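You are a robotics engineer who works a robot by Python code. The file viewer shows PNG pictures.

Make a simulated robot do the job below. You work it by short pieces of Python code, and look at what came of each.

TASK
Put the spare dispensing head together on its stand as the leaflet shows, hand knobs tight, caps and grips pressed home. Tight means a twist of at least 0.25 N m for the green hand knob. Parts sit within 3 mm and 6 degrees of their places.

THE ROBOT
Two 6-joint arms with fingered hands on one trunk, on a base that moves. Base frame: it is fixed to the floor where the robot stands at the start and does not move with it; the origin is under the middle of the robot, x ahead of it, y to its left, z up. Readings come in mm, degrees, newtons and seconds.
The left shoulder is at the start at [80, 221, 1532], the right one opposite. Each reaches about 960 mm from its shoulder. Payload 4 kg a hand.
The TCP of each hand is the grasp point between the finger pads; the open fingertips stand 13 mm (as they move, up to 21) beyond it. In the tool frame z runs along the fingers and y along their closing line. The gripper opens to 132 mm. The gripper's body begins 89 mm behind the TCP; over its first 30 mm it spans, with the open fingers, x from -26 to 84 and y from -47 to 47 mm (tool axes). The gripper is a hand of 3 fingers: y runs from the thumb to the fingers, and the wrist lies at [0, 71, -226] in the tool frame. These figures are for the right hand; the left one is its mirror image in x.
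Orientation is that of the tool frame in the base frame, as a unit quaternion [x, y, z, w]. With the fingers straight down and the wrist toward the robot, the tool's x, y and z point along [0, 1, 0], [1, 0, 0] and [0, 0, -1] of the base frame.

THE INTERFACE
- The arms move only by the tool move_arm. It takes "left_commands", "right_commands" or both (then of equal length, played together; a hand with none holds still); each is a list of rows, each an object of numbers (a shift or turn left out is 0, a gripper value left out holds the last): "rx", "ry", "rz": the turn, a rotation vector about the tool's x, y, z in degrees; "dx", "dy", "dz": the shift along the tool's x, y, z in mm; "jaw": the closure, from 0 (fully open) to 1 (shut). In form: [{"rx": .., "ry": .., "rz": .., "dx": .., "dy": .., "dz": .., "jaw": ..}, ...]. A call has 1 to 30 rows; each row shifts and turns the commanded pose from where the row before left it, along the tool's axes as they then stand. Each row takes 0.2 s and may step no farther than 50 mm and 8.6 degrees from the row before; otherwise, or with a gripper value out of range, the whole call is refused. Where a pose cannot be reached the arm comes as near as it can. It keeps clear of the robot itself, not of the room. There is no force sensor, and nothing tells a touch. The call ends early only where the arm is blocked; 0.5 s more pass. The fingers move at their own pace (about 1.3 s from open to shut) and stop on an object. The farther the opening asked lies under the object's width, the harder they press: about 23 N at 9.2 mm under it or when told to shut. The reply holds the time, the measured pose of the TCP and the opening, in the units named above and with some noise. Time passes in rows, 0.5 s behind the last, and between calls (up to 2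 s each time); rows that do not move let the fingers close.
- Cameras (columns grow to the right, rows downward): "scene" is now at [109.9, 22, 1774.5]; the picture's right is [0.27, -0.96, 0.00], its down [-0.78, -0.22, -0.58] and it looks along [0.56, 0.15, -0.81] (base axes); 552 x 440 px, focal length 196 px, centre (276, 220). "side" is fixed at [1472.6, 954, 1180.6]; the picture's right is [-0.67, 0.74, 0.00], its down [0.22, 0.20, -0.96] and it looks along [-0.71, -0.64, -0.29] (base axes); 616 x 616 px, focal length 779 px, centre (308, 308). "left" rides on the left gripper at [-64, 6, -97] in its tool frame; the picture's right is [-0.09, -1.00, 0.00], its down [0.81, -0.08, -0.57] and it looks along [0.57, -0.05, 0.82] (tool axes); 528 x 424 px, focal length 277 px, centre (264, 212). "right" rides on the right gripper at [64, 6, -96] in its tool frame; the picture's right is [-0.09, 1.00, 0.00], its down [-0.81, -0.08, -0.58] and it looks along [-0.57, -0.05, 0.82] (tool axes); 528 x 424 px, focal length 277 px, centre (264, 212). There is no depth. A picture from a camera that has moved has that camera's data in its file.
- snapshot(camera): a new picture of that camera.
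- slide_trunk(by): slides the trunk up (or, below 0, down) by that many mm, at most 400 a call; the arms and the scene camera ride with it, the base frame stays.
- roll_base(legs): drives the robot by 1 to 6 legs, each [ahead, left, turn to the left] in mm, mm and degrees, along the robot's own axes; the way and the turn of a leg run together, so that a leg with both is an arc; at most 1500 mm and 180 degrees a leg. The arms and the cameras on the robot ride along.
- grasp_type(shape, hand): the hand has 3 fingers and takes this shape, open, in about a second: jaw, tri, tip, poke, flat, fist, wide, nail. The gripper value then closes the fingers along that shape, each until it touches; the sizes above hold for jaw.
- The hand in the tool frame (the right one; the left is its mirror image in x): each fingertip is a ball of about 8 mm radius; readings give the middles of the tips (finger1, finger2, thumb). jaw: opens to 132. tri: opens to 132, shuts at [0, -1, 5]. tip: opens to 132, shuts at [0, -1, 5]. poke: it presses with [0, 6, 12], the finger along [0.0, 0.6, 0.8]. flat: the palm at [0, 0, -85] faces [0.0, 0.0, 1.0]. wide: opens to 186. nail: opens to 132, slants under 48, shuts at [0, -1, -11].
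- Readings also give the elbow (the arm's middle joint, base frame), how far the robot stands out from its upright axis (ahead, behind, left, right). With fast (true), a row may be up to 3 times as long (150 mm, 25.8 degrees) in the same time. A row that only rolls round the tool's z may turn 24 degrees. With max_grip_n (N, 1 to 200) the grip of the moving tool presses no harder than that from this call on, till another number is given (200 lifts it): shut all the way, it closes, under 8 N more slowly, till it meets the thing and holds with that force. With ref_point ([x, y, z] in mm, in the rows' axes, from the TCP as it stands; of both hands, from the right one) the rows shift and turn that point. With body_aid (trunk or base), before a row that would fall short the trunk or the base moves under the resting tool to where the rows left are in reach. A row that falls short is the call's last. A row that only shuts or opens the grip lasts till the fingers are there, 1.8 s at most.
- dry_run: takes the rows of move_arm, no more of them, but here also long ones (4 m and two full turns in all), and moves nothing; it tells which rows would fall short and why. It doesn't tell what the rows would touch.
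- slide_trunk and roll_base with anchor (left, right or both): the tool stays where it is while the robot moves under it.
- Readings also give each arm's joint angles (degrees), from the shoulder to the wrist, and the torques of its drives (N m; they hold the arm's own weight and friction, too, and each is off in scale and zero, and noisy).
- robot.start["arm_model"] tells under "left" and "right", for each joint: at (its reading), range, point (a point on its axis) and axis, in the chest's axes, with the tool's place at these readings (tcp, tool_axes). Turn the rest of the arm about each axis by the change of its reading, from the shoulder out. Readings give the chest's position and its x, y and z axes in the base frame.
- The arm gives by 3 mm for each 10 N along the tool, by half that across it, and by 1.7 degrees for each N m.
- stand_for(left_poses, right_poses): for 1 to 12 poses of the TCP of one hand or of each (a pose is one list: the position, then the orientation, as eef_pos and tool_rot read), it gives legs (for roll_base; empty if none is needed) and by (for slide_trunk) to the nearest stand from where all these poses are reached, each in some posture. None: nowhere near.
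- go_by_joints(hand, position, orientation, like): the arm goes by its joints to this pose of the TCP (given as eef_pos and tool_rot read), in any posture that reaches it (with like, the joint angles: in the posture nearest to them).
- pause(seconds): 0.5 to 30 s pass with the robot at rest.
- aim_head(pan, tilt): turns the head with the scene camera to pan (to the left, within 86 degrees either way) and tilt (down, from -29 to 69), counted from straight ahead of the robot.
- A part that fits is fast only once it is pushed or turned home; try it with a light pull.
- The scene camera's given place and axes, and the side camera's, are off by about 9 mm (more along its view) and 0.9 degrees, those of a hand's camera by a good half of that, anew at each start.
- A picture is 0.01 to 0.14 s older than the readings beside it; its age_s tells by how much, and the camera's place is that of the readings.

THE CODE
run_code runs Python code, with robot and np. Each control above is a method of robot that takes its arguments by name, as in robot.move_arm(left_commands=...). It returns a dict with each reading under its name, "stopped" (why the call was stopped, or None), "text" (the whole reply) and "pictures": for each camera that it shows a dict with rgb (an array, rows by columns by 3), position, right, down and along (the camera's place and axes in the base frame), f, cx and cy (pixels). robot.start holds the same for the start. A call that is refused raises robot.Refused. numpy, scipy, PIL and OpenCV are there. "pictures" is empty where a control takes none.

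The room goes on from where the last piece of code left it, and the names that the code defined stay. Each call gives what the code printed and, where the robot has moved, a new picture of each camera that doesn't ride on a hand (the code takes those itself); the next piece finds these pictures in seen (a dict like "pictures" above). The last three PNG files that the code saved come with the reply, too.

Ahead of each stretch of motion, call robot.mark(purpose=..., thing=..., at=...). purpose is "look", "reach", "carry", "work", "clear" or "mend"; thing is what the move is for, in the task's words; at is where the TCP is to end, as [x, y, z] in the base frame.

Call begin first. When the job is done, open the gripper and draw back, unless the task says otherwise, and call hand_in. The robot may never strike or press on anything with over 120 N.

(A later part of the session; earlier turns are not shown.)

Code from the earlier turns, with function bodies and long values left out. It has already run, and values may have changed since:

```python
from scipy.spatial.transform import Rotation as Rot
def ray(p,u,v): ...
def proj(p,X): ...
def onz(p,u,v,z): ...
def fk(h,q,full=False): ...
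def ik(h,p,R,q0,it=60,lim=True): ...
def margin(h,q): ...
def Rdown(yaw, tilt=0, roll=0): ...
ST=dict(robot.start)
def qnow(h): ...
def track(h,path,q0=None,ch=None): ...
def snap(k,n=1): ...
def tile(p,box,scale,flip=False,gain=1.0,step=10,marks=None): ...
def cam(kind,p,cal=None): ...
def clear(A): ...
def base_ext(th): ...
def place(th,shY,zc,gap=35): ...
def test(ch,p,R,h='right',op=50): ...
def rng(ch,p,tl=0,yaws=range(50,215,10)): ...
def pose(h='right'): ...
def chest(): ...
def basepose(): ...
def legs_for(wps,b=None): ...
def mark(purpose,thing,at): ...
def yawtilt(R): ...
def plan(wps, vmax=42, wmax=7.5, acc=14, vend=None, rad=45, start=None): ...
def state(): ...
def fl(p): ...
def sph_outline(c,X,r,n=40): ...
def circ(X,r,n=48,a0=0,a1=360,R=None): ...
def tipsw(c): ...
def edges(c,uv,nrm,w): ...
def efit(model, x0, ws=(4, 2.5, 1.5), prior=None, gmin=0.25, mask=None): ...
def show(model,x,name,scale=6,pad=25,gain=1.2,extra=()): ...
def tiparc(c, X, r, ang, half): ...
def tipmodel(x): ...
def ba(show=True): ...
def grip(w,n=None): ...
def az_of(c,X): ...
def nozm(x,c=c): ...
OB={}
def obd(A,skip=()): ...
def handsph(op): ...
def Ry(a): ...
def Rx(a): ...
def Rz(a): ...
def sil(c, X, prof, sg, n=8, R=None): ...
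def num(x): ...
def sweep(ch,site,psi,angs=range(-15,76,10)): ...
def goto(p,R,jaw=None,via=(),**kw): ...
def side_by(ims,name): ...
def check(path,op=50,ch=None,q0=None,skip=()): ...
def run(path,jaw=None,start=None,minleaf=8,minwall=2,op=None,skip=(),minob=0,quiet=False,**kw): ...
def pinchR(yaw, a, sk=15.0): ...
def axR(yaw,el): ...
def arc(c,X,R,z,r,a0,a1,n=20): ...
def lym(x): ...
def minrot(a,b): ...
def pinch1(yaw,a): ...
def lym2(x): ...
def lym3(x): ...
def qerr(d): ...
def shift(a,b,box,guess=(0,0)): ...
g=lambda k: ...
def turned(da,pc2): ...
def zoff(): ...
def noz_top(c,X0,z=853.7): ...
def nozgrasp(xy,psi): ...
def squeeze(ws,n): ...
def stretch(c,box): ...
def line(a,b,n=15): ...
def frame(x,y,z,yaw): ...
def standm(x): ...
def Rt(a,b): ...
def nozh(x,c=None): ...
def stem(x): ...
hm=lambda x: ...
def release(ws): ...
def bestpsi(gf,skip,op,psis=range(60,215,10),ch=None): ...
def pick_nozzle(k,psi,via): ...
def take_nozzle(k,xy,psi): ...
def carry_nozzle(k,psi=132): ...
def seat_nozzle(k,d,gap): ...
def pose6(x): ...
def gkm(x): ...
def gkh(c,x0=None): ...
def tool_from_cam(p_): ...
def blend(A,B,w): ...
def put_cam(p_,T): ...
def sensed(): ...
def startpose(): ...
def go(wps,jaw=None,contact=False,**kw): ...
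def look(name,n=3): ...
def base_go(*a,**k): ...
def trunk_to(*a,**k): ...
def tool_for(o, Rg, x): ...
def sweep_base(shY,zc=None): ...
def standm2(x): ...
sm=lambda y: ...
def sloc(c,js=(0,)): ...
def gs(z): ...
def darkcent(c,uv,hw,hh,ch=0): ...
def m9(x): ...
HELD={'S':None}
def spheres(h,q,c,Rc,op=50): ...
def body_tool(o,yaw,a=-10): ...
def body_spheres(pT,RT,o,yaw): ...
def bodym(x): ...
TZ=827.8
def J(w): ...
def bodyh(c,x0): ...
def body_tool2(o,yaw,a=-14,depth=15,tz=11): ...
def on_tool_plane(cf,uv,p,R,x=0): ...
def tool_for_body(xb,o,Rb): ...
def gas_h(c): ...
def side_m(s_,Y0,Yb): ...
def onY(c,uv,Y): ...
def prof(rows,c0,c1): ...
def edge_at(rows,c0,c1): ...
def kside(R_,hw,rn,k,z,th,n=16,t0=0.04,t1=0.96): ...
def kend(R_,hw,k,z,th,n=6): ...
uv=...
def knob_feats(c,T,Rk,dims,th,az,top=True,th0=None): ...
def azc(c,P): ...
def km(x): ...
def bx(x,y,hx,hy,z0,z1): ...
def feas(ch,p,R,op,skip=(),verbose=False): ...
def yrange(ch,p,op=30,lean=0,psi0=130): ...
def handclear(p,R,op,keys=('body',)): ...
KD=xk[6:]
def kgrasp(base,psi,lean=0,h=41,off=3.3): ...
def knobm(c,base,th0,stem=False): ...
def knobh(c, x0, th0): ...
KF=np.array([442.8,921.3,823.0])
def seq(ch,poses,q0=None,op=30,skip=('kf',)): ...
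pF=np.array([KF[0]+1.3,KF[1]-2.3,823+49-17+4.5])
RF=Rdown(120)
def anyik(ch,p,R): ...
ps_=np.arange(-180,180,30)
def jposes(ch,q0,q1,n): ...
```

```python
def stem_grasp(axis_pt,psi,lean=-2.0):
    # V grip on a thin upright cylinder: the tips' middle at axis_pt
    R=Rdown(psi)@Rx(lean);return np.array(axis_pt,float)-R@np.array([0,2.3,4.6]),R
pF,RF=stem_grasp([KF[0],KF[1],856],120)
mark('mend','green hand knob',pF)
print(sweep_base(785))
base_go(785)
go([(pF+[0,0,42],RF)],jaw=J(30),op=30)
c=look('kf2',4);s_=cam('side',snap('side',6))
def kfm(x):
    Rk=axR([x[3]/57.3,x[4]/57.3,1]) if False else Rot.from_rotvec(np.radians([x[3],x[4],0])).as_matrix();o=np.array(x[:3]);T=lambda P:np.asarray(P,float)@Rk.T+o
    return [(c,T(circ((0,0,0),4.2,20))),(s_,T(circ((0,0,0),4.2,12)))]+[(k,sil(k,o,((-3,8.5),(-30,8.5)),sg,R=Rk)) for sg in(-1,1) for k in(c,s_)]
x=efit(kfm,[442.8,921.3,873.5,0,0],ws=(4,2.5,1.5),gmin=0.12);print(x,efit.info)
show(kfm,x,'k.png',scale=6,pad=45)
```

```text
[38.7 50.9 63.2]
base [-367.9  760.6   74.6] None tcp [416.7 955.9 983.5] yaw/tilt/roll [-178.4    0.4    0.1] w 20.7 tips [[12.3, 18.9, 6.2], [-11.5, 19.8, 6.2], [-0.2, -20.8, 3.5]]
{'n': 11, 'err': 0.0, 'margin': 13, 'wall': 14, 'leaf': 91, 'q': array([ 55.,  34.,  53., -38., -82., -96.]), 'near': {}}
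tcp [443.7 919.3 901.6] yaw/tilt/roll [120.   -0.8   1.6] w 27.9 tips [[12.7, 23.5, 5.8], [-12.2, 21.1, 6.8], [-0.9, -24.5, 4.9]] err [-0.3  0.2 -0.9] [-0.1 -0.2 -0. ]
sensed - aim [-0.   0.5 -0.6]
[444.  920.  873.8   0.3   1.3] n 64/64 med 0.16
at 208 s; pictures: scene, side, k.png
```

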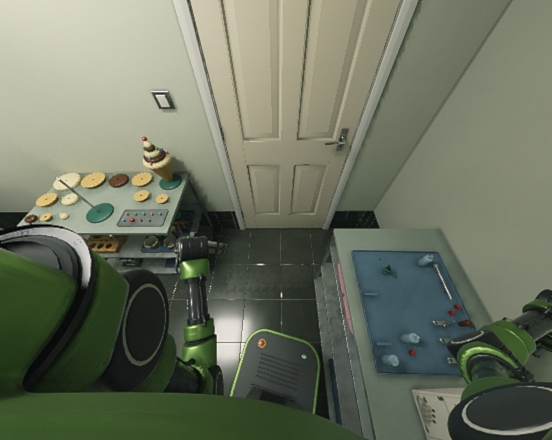

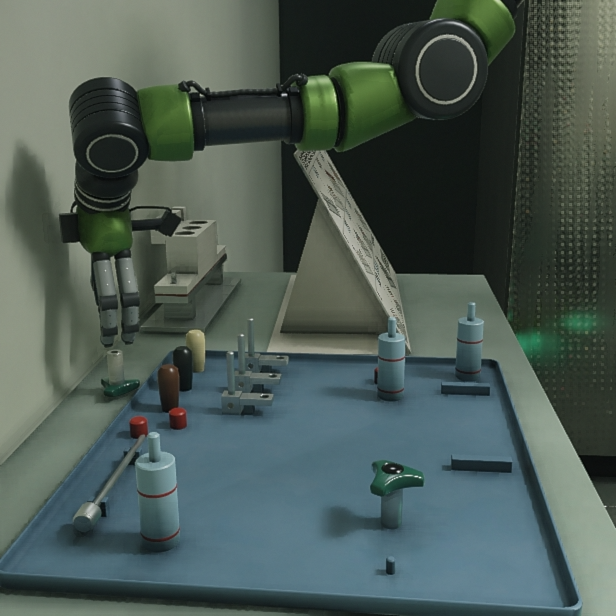

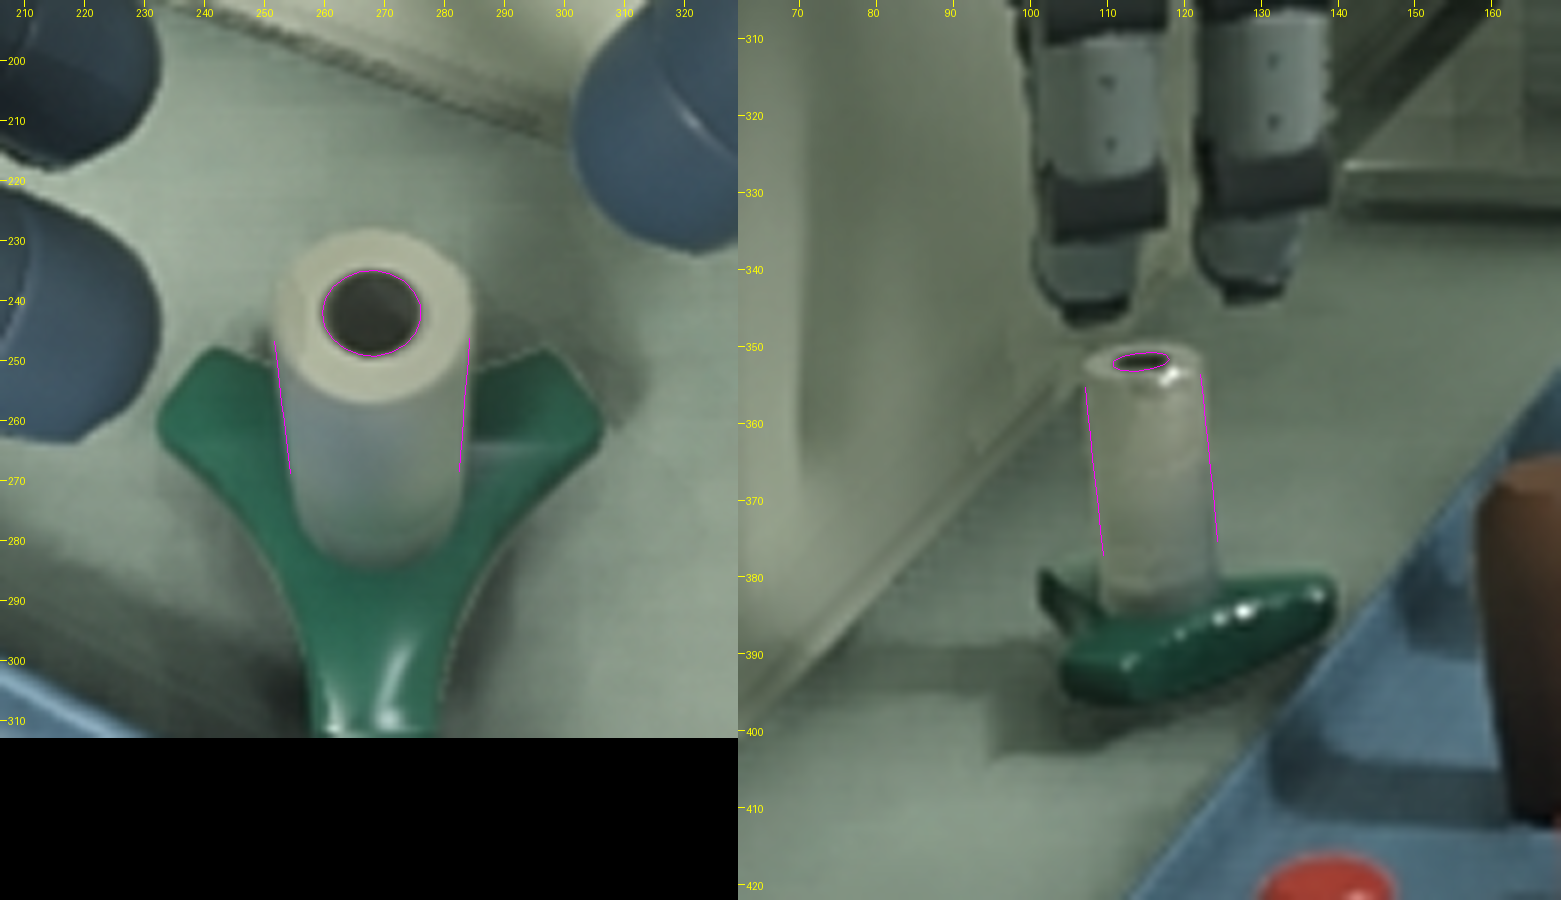

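```python
pF,RF=stem_grasp([443.6,920.1,855],120)
go([(pF+[0,0,22],RF),(pF,RF)],vmax=18,acc=9,vend=6,jaw=lambda n:[J(30)]*(n-1)+[J(24)],skip=('kf',),op=28,rad=8)
grip(8,6)
c=look('kf3',4)
def stemh(c,x0):
    p,R=c['tool']
    def TT(x):return p+R@x[:3],R@Rot.from_rotvec(np.radians([x[3],x[4],0])).as_matrix()
    def m(x):
        o,Rk=TT(x);T=lambda P:np.asarray(P,float)@Rk.T+o
        return [(c,T(circ((0,0,0),4.2,20))),(c,T(circ((0,0,0),8.4,24)))]+[(c,sil(c,o,((1,8.5),(9,8.5)),sg,R=Rk)) for sg in(-1,1)]+[(c,arc(c,o,Rk,35,8.5,-50,50,10))]
    x=efit(m,x0,ws=(5,2.5,1.5),gmin=0.12,prior=[50,50,50,3,3]);return x,m,TT
xs1,m,TT=stemh(c,[0,2.3,-14,2,0]);print(xs1,efit.info,TT(xs1)[0])
tile(fl(c),(150,90,400,330),3.5,gain=1.2,step=20,marks=[proj(fl(c),P) for _,P in m(xs1)]).save('h.png')
```

```text
{'n': 4, 'err': 0.0, 'margin': 35, 'wall': 13, 'leaf': 88, 'q': array([ 55.,  37.,  41., -39., -74., -91.]), 'near': {}}
tcp [444.7 918.  860.3] yaw/tilt/roll [120.1  -0.9   1.9] w 24.6 tips [[12.2, 20.1, 4.5], [-12.2, 20.1, 5.3], [-0.2, -20.4, 4.4]] err [-0.1  0.1  0.8] [ 0.2 -0.1  0.1]
sensed - aim [-0.2  0.5  1.5]
grip: tcp [444.7 918.8 859.4] yaw/tilt/roll [120.1  -0.9   1.9] w 11.4 tips [[11.3, 10.3, 4.1], [-12.8, 13.2, 5.0], [0.5, -13.8, 4.4]] None
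[  0.9   3.4 -16.6   2.8   2.7] n 68/70 med 0.15 [442.5 920.2 877.2]
at 211 s; pictures: scene, side, h.png
```

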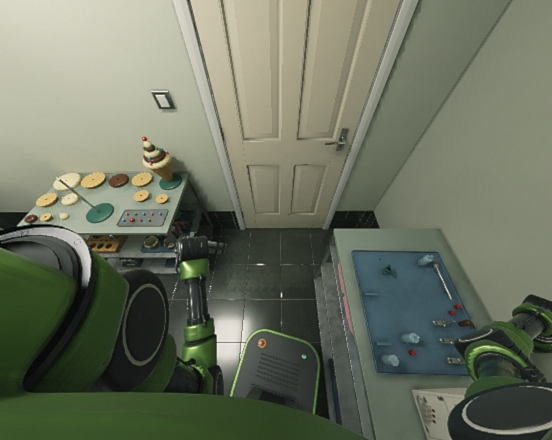

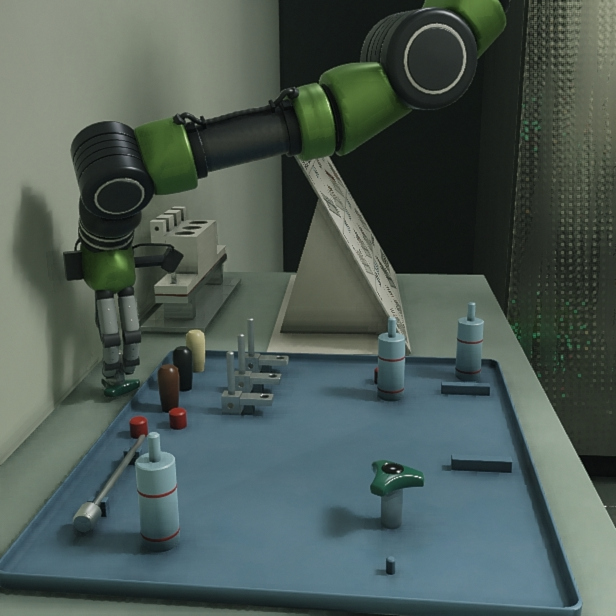

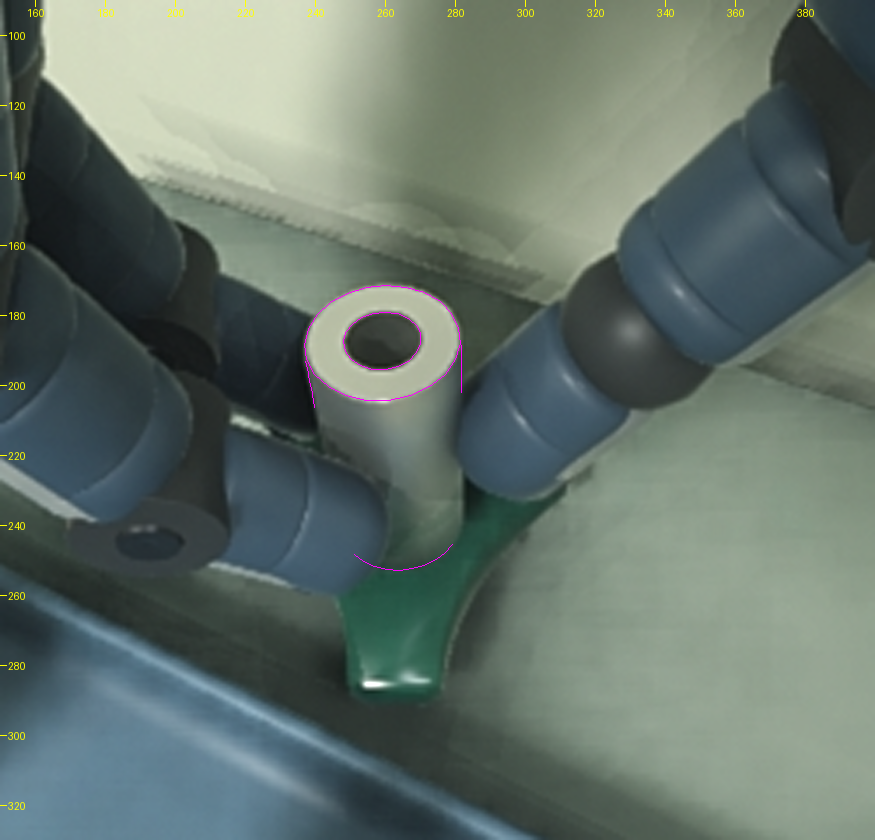

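```python
OB.pop('kf');p0,R0=startpose()
HELD['S']=np.array([(0,2,-5,9),(0,2,14,9),(0,2,28,9)]+[(18*np.cos(a),2+18*np.sin(a),27,7.5) for a in np.radians([0,120,240])],float)
go([(p0+[0,0,28],R0)],vmax=18,acc=9,op=12,minob=-8)
c=look('kf4',4);xs2,m,TT=stemh(c,xs1);print(xs2,efit.info)
ch=chest();q0=qnow('right');p0,R0=startpose()
PL=np.array([225,1085,TZ+26.5]);PSL=-72;RL=Rdown(PSL)@Ry(69)
pa=p0+[-15,10,75];qa=track('right',[(pa,R0)],None,ch)[-1,:6]
q1=[q for q in anyik(ch,PL+[0,0,62],RL) if q[3]>0][0];print(qa,q1)
L=[(pa,R0)]+jposes(ch,qa,q1,12)+[(PL+[0,0,12],RL)]
path=plan(L,start=(p0,R0),rad=20,vmax=36,acc=10,vend=7);print(check(path,12))
for (p,R),t in zip(path,check.tr):print(p.round(),R[:,2].round(2),t.round())
tile(fl(c),(150,90,400,330),3.5,gain=1.2,step=20,marks=[proj(fl(c),P) for _,P in m(xs2)]).save('h.png')
```

```text
{'n': 3, 'err': 0.0, 'margin': 36, 'wall': 14, 'leaf': 88, 'q': array([ 55.,  35.,  50., -38., -79., -95.]), 'near': {'floor': 3.3}}
tcp [444.3 917.2 887.1] yaw/tilt/roll [120.1  -0.8   2. ] w 11.4 tips [[11.9, 10.8, 5.4], [-12.8, 13.2, 5.0], [-0.1, -13.2, 2.7]] err [-0.3 -1.1 -1.3] [ 0.1 -0.1  0. ]
sensed - aim [-0.2 -1.4 -1.3]
[  0.8   3.9 -16.2   4.    2.5] n 68/70 med 0.17
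[  53.7   31.3   68.4  -37.4  -92.  -103. ] [ 30.8 -17.2  95.8  72.  -16.3  27.9]
{'n': 35, 'err': 0.0, 'margin': 24, 'wall': 16, 'leaf': 90, 'q': array([ 31., -14.,  85., 102., -16.,  -3.]), 'near': {}}
[443. 919. 897.] [-0.  0. -1.] [ 55.  34.  53. -38. -81. -96.   0.  34.]
[439. 921. 917.] [-0.  0. -1.] [ 55.  33.  58. -37. -85. -98.   0.  30.]
[433. 925. 945.] [-0.  0. -1.] [  54.   32.   65.  -37.  -89. -101.    0.   26.]
[427. 943. 955.] [ 0.   0.1 -1. ] [  53.   30.   69.  -35.  -91. -100.    0.   24.]
[423. 975. 940.] [ 0.1  0.2 -1. ] [ 52.  28.  70. -30. -87. -94.   0.  28.]
[ 417. 1005.  929.] [ 0.1  0.3 -0.9] [ 51.  26.  72. -25. -84. -89.   0.  31.]
[ 410. 1035.  921.] [ 0.1  0.4 -0.9] [ 50.  24.  73. -21. -81. -83.   0.  34.]
[ 402. 1061.  917.] [ 0.2  0.5 -0.8] [ 49.  22.  74. -16. -78. -78.   0.  37.]
[ 393. 1086.  915.] [ 0.2  0.6 -0.8] [ 48.  20.  75. -12. -75. -72.   0.  40.]
[ 383. 1108.  916.] [ 0.2  0.7 -0.7] [ 48.  18.  76.  -7. -72. -67.   0.  43.]
[ 374. 1127.  918.] [ 0.3  0.8 -0.6] [ 47.  16.  77.  -3. -69. -62.   0.  46.]
[ 364. 1143.  922.] [ 0.3  0.8 -0.5] [ 46.  14.  78.   1. -66. -57.   0.  49.]
[ 355. 1156.  928.] [ 0.3  0.8 -0.4] [ 45.  13.  79.   5. -63. -52.   0.  52.]
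[ 346. 1168.  933.] [ 0.4  0.8 -0.4] [ 44.  11.  80.   9. -60. -48.   0.  55.]
[ 338. 1175.  939.] [ 0.4  0.9 -0.3] [ 43.   9.  81.  13. -58. -43.   0.  57.]
[ 330. 1181.  945.] [ 0.5  0.9 -0.2] [ 42.   7.  82.  17. -55. -38.   0.  60.]
[ 323. 1184.  950.] [ 0.5  0.8 -0.1] [ 42.   6.  83.  21. -52. -34.   0.  63.]
[ 316. 1185.  955.] [ 0.6  0.8 -0.1] [ 41.   4.  84.  25. -49. -29.   0.  63.]
[ 310. 1184.  959.] [ 0.6  0.8 -0.1] [ 40.   2.  85.  28. -47. -25.   0.  62.]
[ 304. 1180.  962.] [ 0.7  0.8 -0. ] [ 39.   1.  86.  32. -44. -20.   0.  61.]
[ 298. 1177.  965.] [ 0.7  0.7 -0. ] [ 38.  -1.  87.  36. -42. -16.   0.  60.]
[ 293. 1170.  965.] [ 0.7  0.7 -0. ] [ 38.  -3.  88.  39. -39. -12.   0.  59.]
[ 287. 1164.  964.] [ 0.8  0.6 -0. ] [ 37.  -4.  88.  43. -37.  -7.   0.  59.]
[ 281. 1156.  963.] [ 0.8  0.6 -0. ] [ 36.  -6.  89.  46. -34.  -3.   0.  58.]
[ 275. 1147.  959.] [ 0.8  0.5 -0. ] [ 36.  -7.  90.  50. -32.   1.   0.  57.]
[ 269. 1139.  956.] [ 0.9  0.5 -0.1] [ 35.  -9.  91.  53. -29.   5.   0.  56.]
[ 262. 1129.  950.] [ 0.9  0.4 -0.1] [ 34. -10.  92.  57. -27.  10.   0.  55.]
[ 255. 1119.  944.] [ 0.9  0.4 -0.2] [ 33. -12.  93.  60. -25.  14.   0.  54.]
[ 247. 1110.  937.] [ 0.9  0.4 -0.2] [ 33. -13.  94.  64. -22.  18.   0.  53.]
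[ 238. 1100.  929.] [ 0.9  0.3 -0.3] [ 32. -15.  95.  67. -20.  22.   0.  51.]
[ 230. 1090.  921.] [ 0.9  0.3 -0.3] [ 31. -16.  95.  70. -17.  26.   0.  50.]
[ 225. 1085.  907.] [ 0.9  0.3 -0.4] [ 31. -17.  94.  77. -16.  22.   0.  49.]
[ 225. 1085.  887.] [ 0.9  0.3 -0.4] [ 31. -16.  89.  89. -15.  10.   0.  50.]
[ 225. 1085.  873.] [ 0.9  0.3 -0.4] [ 31. -15.  86.  97. -16.   2.   0.  51.]
[ 225. 1085.  866.] [ 0.9  0.3 -0.4] [ 31. -14.  85. 102. -16.  -3.   0.  52.]
at 212 s; pictures: scene, side, h.png
```

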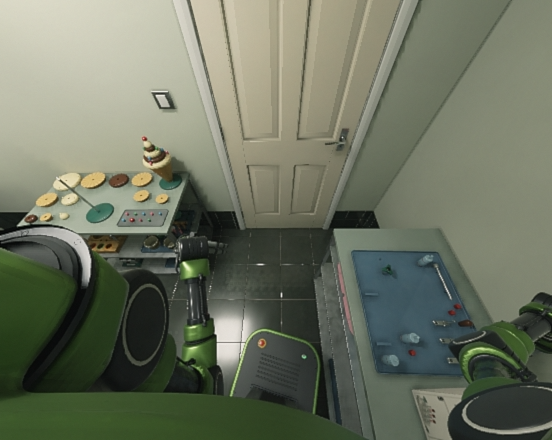

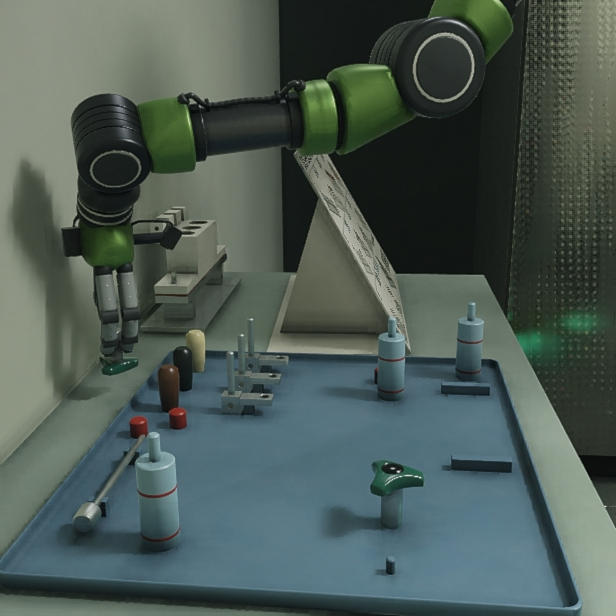

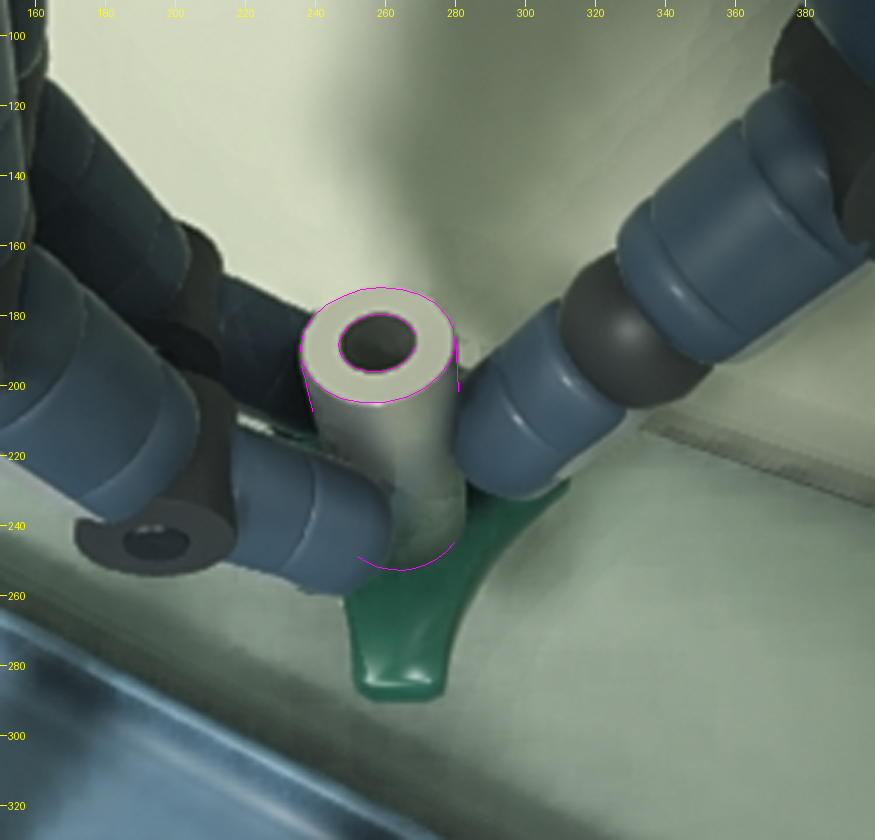

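```python
Lj=jposes(ch,qa,q1,12);pe=PL+[0,0,62]
L=[(pa,R0)]
for i,(p,R) in enumerate(Lj):
    t=(i+1)/12;mid=np.array([310,1110,965.]);pp=(1-t)**2*pa+2*t*(1-t)*mid+t*t*pe;L.append((pp,R))
L.append((PL+[0,0,10],RL))
path=plan(L,start=(p0,R0),rad=20,vmax=36,wmax=8.2,acc=10,vend=7);r_=check(path,12);print(r_,np.abs(np.diff(check.tr[:,:6],axis=0)).max(0))
assert r_['err']<0.5 and r_['margin']>8 and not r_['near']
go(L,rad=20,vmax=36,wmax=8.2,acc=10,vend=7,op=12)
c=look('kf5',4);xs3,m,TT=stemh(c,xs2);print(xs3,efit.info)
s_=cam('side',snap('side',6));uv=proj(s_,np.array([PL]))[0].astype(int)
side_by([tile(fl(c),(150,90,400,330),3,gain=1.2,step=20,marks=[proj(fl(c),P) for _,P in m(xs3)]),tile(s_,(uv[0]-60,uv[1]-90,uv[0]+130,uv[1]+50),5,gain=1.3)],'h.png')
```

```text
{'n': 33, 'err': 0.0, 'margin': 23, 'wall': 16, 'leaf': 45, 'q': array([ 31., -14.,  84., 103., -16.,  -4.]), 'near': {'floor': 10.9}} [ 2.5  4.2  7.3 11.6  4.7 12.1]
Traceback (most recent call last):
  File "code134", line 8, in <module>
    assert r_['err']<0.5 and r_['margin']>8 and not r_['near']
           ^^^^^^^^^^^^^^^^^^^^^^^^^^^^^^^^^^^^^^^^^^^^^^^^^^^
AssertionError
at 212 s; pictures: none, as the robot has not moved
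```

```python
go(L,rad=20,vmax=36,wmax=8.2,acc=10,vend=7,op=12)
c=look('kf5',4);xs3,m,TT=stemh(c,xs2);print(xs3,efit.info)
s_=cam('side',snap('side',6));uv=proj(s_,np.array([PL]))[0].astype(int)
side_by([tile(fl(c),(150,90,400,330),3,gain=1.2,step=20,marks=[proj(fl(c),P) for _,P in m(xs3)]),tile(s_,(uv[0]-60,uv[1]-90,uv[0]+130,uv[1]+50),5,gain=1.3)],'h.png')
```

```text
{'n': 33, 'err': 0.0, 'margin': 23, 'wall': 16, 'leaf': 45, 'q': array([ 31., -14.,  84., 103., -16.,  -4.]), 'near': {'floor': 10.9}}
tcp [ 225.1 1085.1  862.3] yaw/tilt/roll [-72.   62.7  16.7] w 10.7 tips [[12.1, 10.0, 3.8], [-12.3, 12.2, 4.2], [-0.1, -13.2, 2.7]] err [ 0.1  0.1 -2. ] [-0.1 -0.1  0. ]
sensed - aim [ 0.3 -0.5 -1.2]
[  2.7   4.4 -17.    6.5  -2.3] n 68/70 med 0.14
at 221 s; pictures: scene, side, h.png
```

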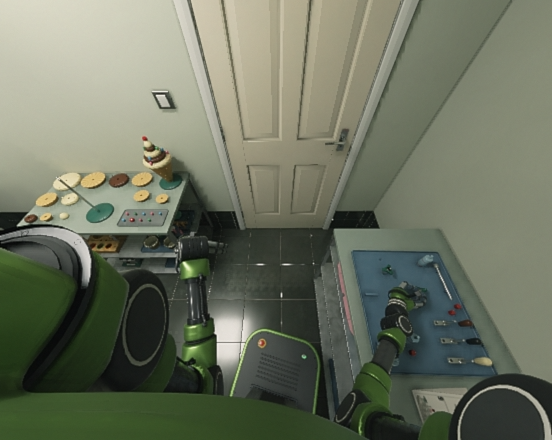

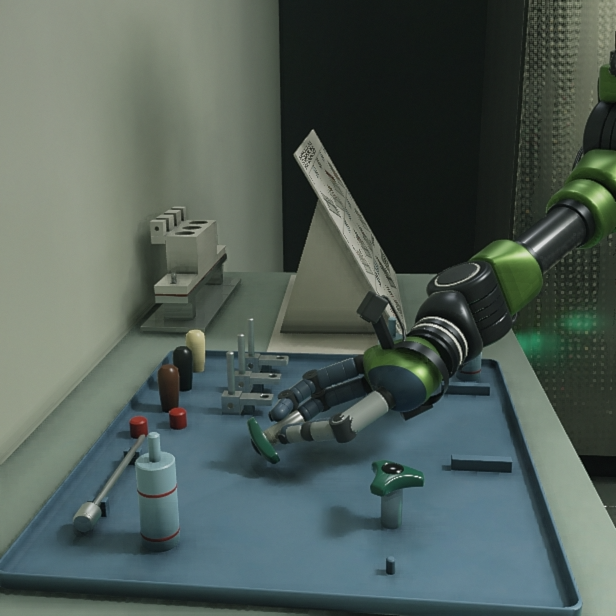

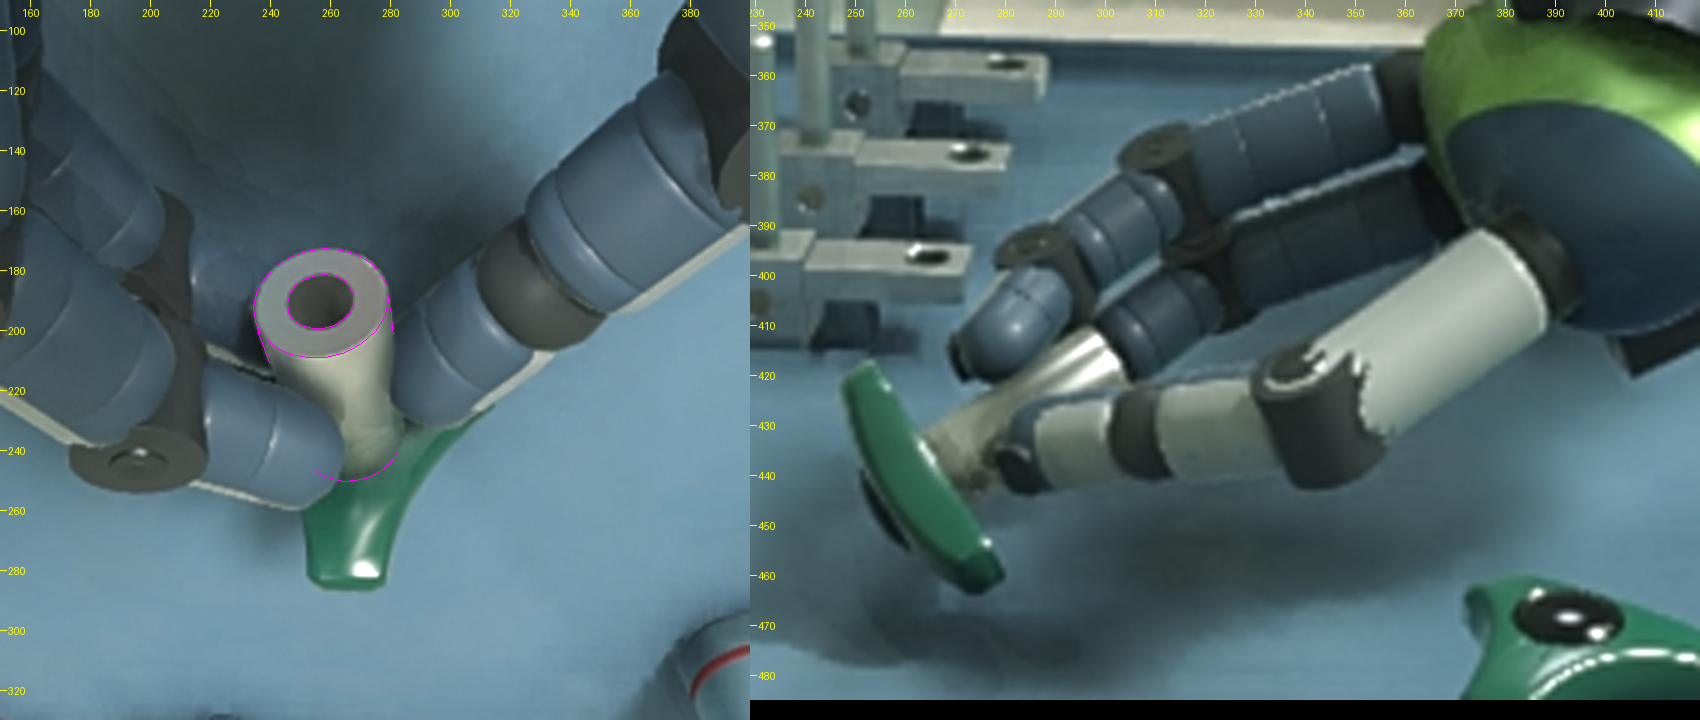

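```python
p,R=c['tool']
for yy in(-25,-10,0,10):
    o_,d=ray(s_,403,420.5);o2=R.T@(o_-p);d2=R.T@d;t=(yy-o2[1])/d2[1];print(yy,(o2+t*d2).round(1),(o_+t*d).round(1))
p0,R0=startpose()
go([(np.r_[p0[:2],853.3],R0)],vmax=6,acc=5,vend=3,op=12,minob=-3)
HELD['S']=None
release([13,17,21,26,32,32])
c=look('kf6',4);s_=cam('side',snap('side',6))
side_by([tile(fl(c),(130,70,420,330),2.7,gain=1.2,step=20),tile(s_,(uv[0]-60,uv[1]-80,uv[0]+130,uv[1]+60),5,gain=1.3)],'h.png')
```

```text
-25 [-32.1 -25.  -99. ] [ 118.6 1076.3  868.9]
-10 [ -41.1  -10.  -101.8] [ 117.8 1060.2  861.5]
0 [ -47.1    0.  -103.6] [ 117.2 1049.5  856.6]
10 [ -53.1   10.  -105.4] [ 116.7 1038.8  851.6]
{'n': 3, 'err': 0.0, 'margin': 53, 'wall': 250, 'leaf': 153, 'q': array([ 31., -13.,  81., 109., -17., -10.]), 'near': {'floor': -0.1}}
tcp [ 223.2 1086.6  854.8] yaw/tilt/roll [-71.7  62.6  17. ] w 10.7 tips [[12.3, 8.9, 4.5], [-12.4, 10.8, 3.3], [-0.1, -14.1, 3.1]] err [-2.1  1.9  1.5] [-0.1 -0.3  0.3]
sensed - aim [-1.4  1.7  1.6]
open: tcp [ 225.9 1085.1  853.3] yaw/tilt/roll [-71.8  62.6  16.9] w 31.6 tips [[11.3, 24.1, 4.9], [-11.1, 22.7, 4.7], [-0.4, -24.8, 3.5]]
at 224 s; pictures: scene, side, h.png
```

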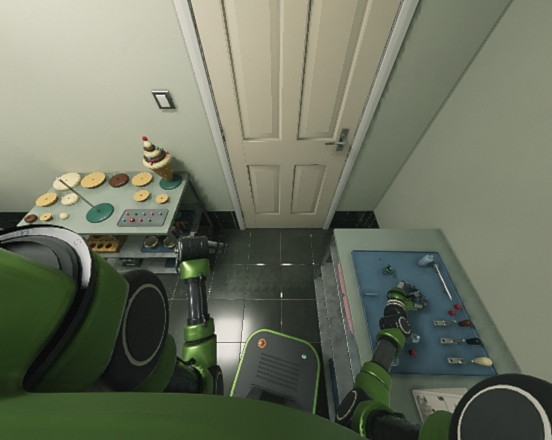

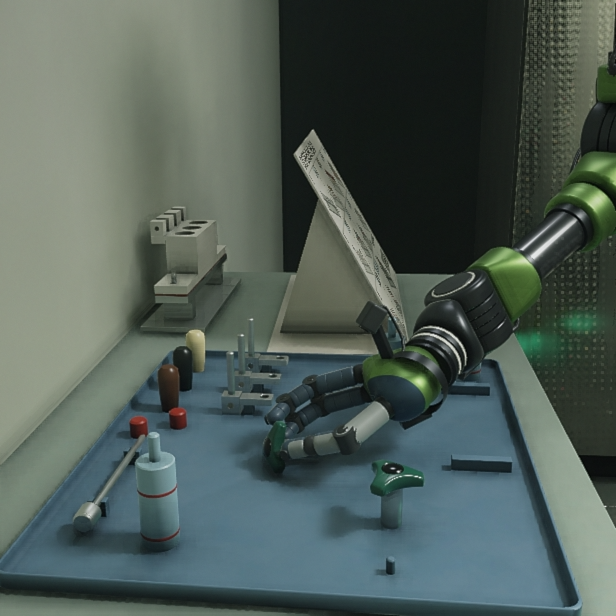

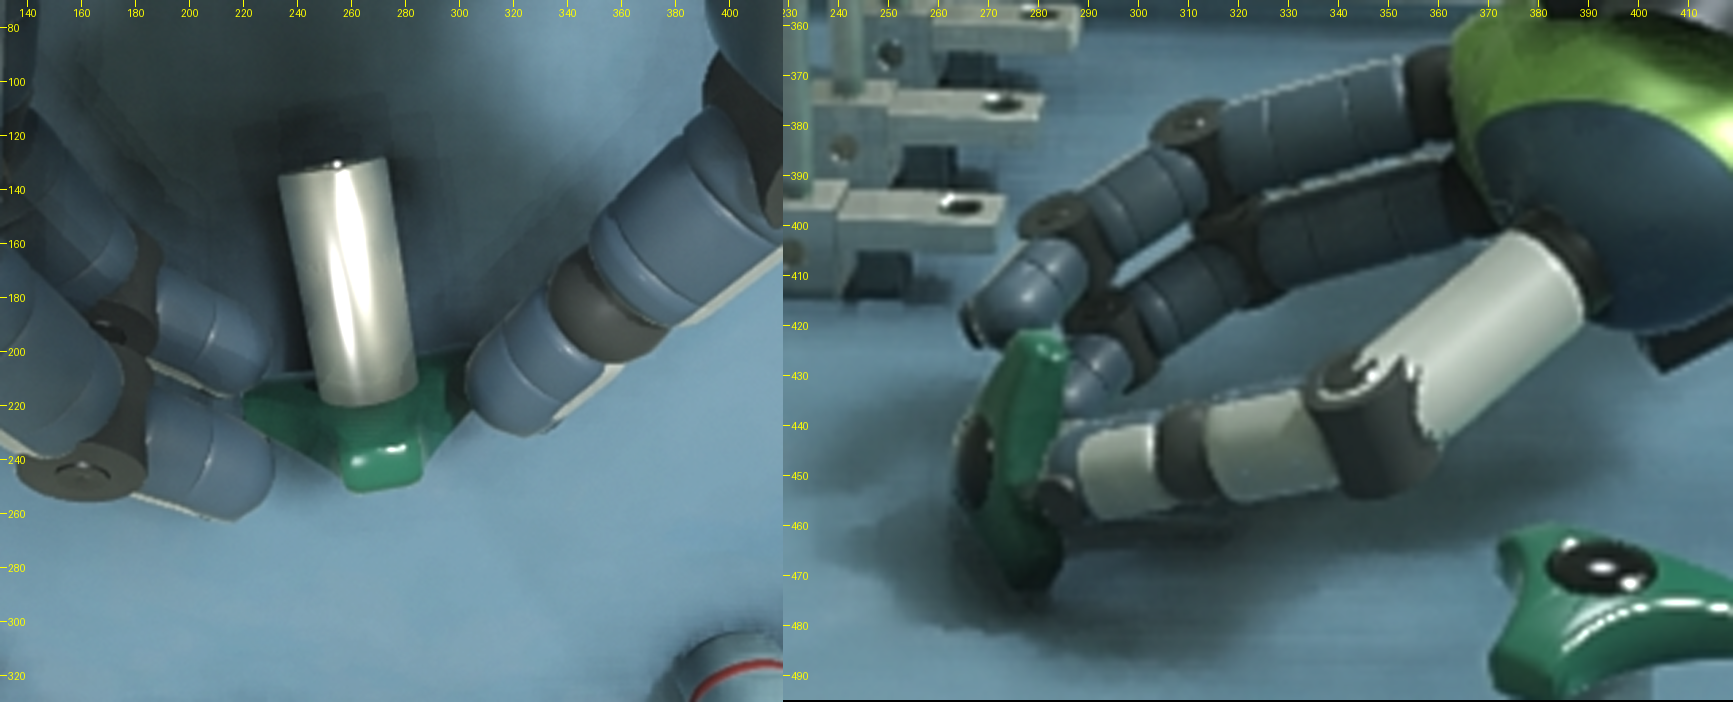

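```python
def lyR(az,el,roll=0):
    a=np.array([np.cos(np.radians(el))*np.cos(np.radians(az)),np.cos(np.radians(el))*np.sin(np.radians(az)),np.sin(np.radians(el))])
    y=np.cross(a,[0,0,1.]);y/=np.linalg.norm(y);xx=np.cross(y,a);return np.c_[xx,y,a]@Rz(roll)
def lyk(x):
    Rk=lyR(x[2],x[3]);o=np.array([x[0],x[1],TZ+8.5*np.cos(np.radians(x[3]))]);T=lambda P:np.asarray(P,float)@Rk.T+o
    return [(c,sil(c,o,((2,8.5),(30,8.5)),sg,R=Rk)) for sg in(-1,1)]+[(c,T(circ((0,0,0),8.5,10,110,250))),(c,T(circ((0,0,35),8.5,10,-50,50))),(s_,T(circ((0,0,49),8.9,16)))]
cf=fl(c);f_=onz(cf,254,131,TZ+8.3);h_=onz(cf,268,217,TZ+17);print(f_,h_)
az0=np.degrees(np.arctan2(*(h_-f_)[[1,0]]))
xl=efit(lyk,[f_[0],f_[1],az0,12],ws=(4,2.5,1.5),gmin=0.12,prior=[50,50,50,1]);print(xl,efit.info)
show(lyk,xl,'k.png',scale=5,pad=25)
```

```text
[ 198.1 1073.6  836.1] [ 233.8 1089.6  844.8]
[ 199.  1073.7   22.9    9.4] n 52/52 med 0.80
at 224 s; pictures: k.png
```

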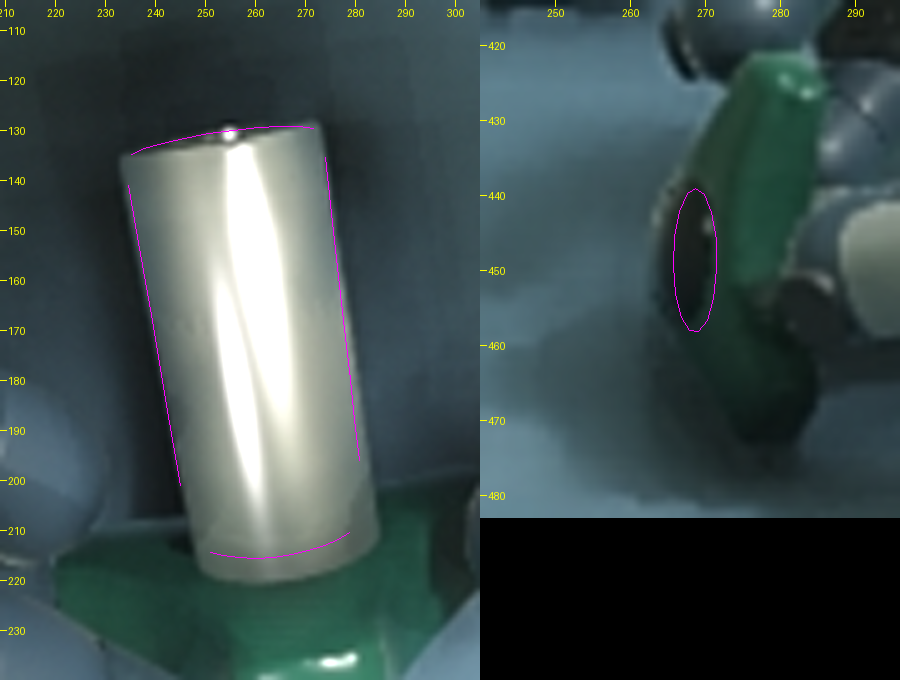

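```python
def knob_cloud():
    R_,hw,rn,z0,z1,sr,cr,cz=KD;P=[]
    for z in(z0,(z0+z1)/2,z1):
        for k in range(3):P+=[kside(R_,hw,rn,k,z,0,24,0,1),kend(R_,hw+0.8,k,z,0)]
    P+=[circ((0,0,z),8.7,16) for z in np.linspace(0,49,14)]
    for k in range(3):P+=[line((10,y,z0),(R_,y,z0),7)@Rz(120*k).T for y in(-4,0,4)]
    return np.vstack(P)
KC=knob_cloud()
def cloud_clear(path,op,C):
    H=handsph(op);out=[]
    for p,R in path:
        A=p+H[:,:3]@R.T;out.append((np.linalg.norm(A[:,None]-C[None],axis=2)-H[:,3:4]).min())
    return np.round(out,1)
Rk=lyR(23.5,11.5);oK=np.array([198.6,1073.6,TZ+8.5]);C=KC@Rk.T+oK;print(C[:,2].min()-TZ,Rk[:,0])
RG=Rdown(23.5-90)@Ry(-7)@Rx(-1);pG=oK+Rk[:,2]*16.3-RG@np.array([0,-0.6,4.2]);print(pG)
p0,R0=startpose()
wps=[(pG+[0,0,22]-Rk[:,2]*2,Rdown(-69)@Ry(45)),(pG+[0,0,14],RG)]
path=plan(wps,start=(p0,R0),wmax=8.2,rad=20);print(cloud_clear(path,32,C),cloud_clear([(pG+[0,0,z],RG) for z in(10,5,0)],32,C),check(path,32))
go(wps,wmax=8.2,rad=20,op=32,minob=-1)
c=look('kf7',4);s_=cam('side',snap('side',6))
def lyk(x):
    Rk=lyR(x[2],x[3]);o=np.array([x[0],x[1],TZ+x[4]]);T=lambda P:np.asarray(P,float)@Rk.T+o
    return [(c,sil(c,o,((2,8.7),(20,8.7)),sg,R=Rk)) for sg in(-1,1)]+[(c,T(circ((0,0,0),8.7,10,-60,60))),(c,T(circ((0,0,49),8.9,16))),(s_,T(circ((0,0,49),8.9,16)))]+[(s_,sil(s_,o,((2,8.7),(20,8.7)),sg,R=Rk)) for sg in(-1,1)]
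xl=efit(lyk,[oK[0],oK[1],23.5,11.5,8.5],ws=(4,2.5,1.5),gmin=0.12,prior=[50,50,50,1,1]);print(xl,efit.info)
show(lyk,xl,'k.png',scale=5,pad=45)
```

```text
-0.4668697452665356 [-0.2 -0.1  1. ]
[ 213.9 1079.7  843.7]
[ 5.9  7.6  9.1 11.7 12.4 12.5 11.9 11.1 10.   8.9  8.1  7.7] [5.8 3.7 2.5] {'n': 12, 'err': 0.0, 'margin': 25, 'wall': 199, 'leaf': 148, 'q': array([ 43.,  15.,  75.,  39., -90., 101.]), 'near': {'floor': 7.0}}
{'n': 12, 'err': 0.0, 'margin': 25, 'wall': 199, 'leaf': 148, 'q': array([ 43.,  15.,  75.,  39., -90., 101.]), 'near': {'floor': 7.0}}
tcp [ 215.5 1078.9  858.1] yaw/tilt/roll [-66.6  -6.4  -3.8] w 31.5 tips [[11.3, 24.1, 4.9], [-11.1, 22.7, 4.7], [-0.4, -24.8, 3.5]] err [ 1.6 -0.8  0.4] [-0.1  0.4 -0.2]
sensed - aim [ 0.9 -1.   0.5]
[ 201.5 1074.1   24.9   13.6    6.3] n 73/74 med 0.18
at 227 s; pictures: scene, side, k.png
```

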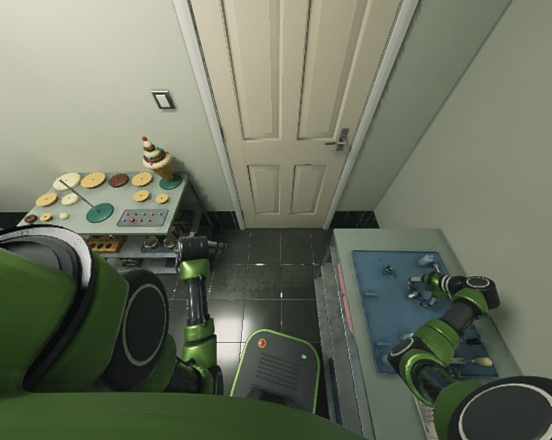

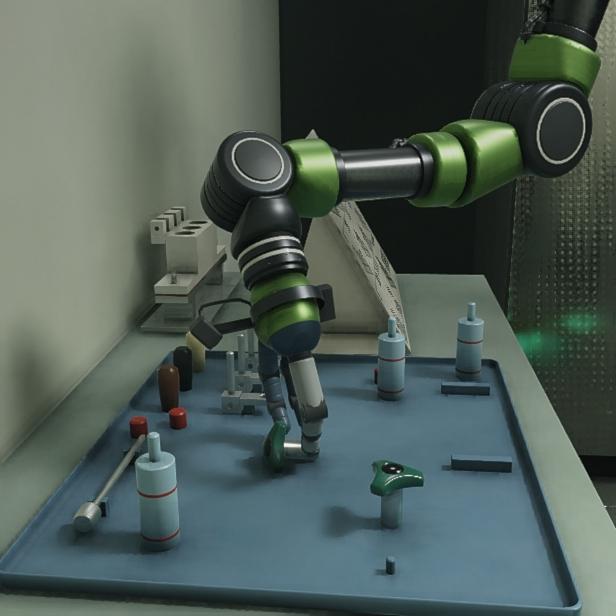

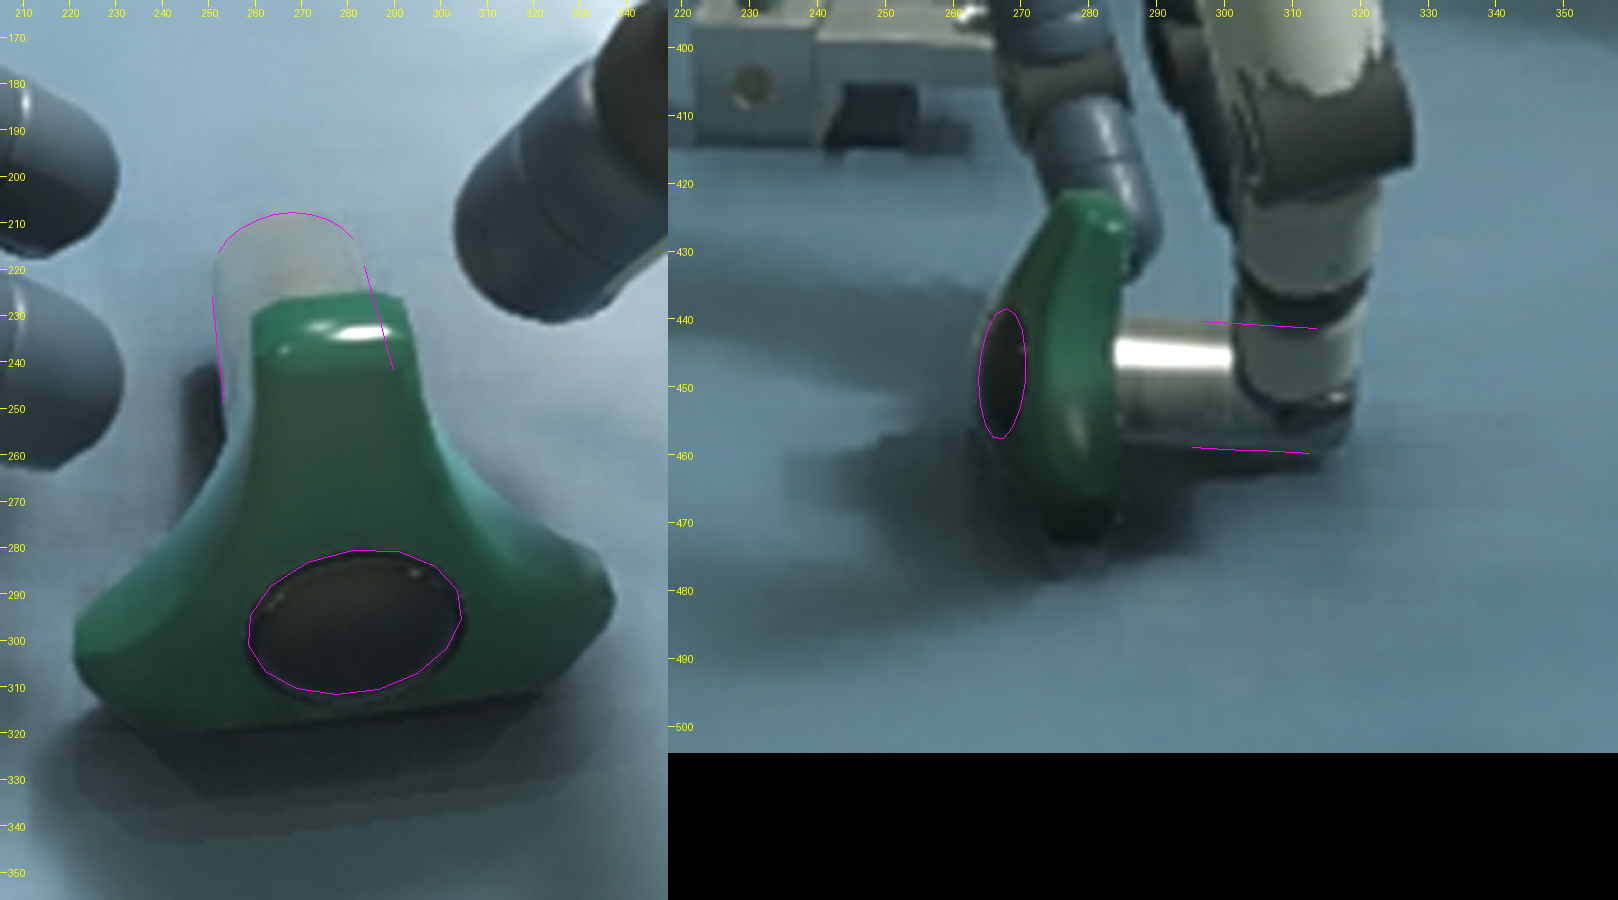

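```python
def lyk2(x):
    Rk=lyR(x[2],x[3]);o=np.array([x[0],x[1],TZ+x[4]]);T=lambda P:np.asarray(P,float)@Rk.T+o;R_,hw,rn,z0,z1,sr,cr,cz=KD
    return [(c,sil(c,o,((1,8.7),(7,8.7)),sg,R=Rk)) for sg in(-1,1)]+[(c,T(circ((0,0,0),8.7,10,-60,60))),(c,T(circ((0,0,49),8.9,24))),(c,T(kend(R_,hw,0,z0,0))),(c,T(kside(R_,hw,rn,1,z1+1.5,0,12,0.2,0.8)))]
xl2=efit(lyk2,[200,1074,24.5,12,8.5],ws=(4,2.5,1.5),gmin=0.12,prior=[50,50,50,0.5,0.3]);print(xl2,efit.info)
p,R=c['tool'];tips=np.array(ST['right_fingertips'])@R.T+p
for xx in(xl,xl2):
    Rk=lyR(xx[2],xx[3]);o=np.array([xx[0],xx[1],TZ+xx[4]]);print(((tips-o)@Rk).round(1))
print(proj(s_,tips))
show(lyk2,xl2,'k.png',scale=5,pad=45)
```

```text
[ 202.7 1074.7   24.6   14.2    7.9] n 67/68 med 0.12
[[ 11.9  25.4  27.5]
 [ 20.1  23.4   6.7]
 [ 16.3 -23.8  18. ]]
[[ 10.4  25.3  26. ]
 [ 18.7  23.4   5.2]
 [ 14.9 -23.9  16.3]]
[[282.5 426.7]
 [304.6 421.1]
 [310.3 444.6]]
at 227 s; pictures: k.png
```

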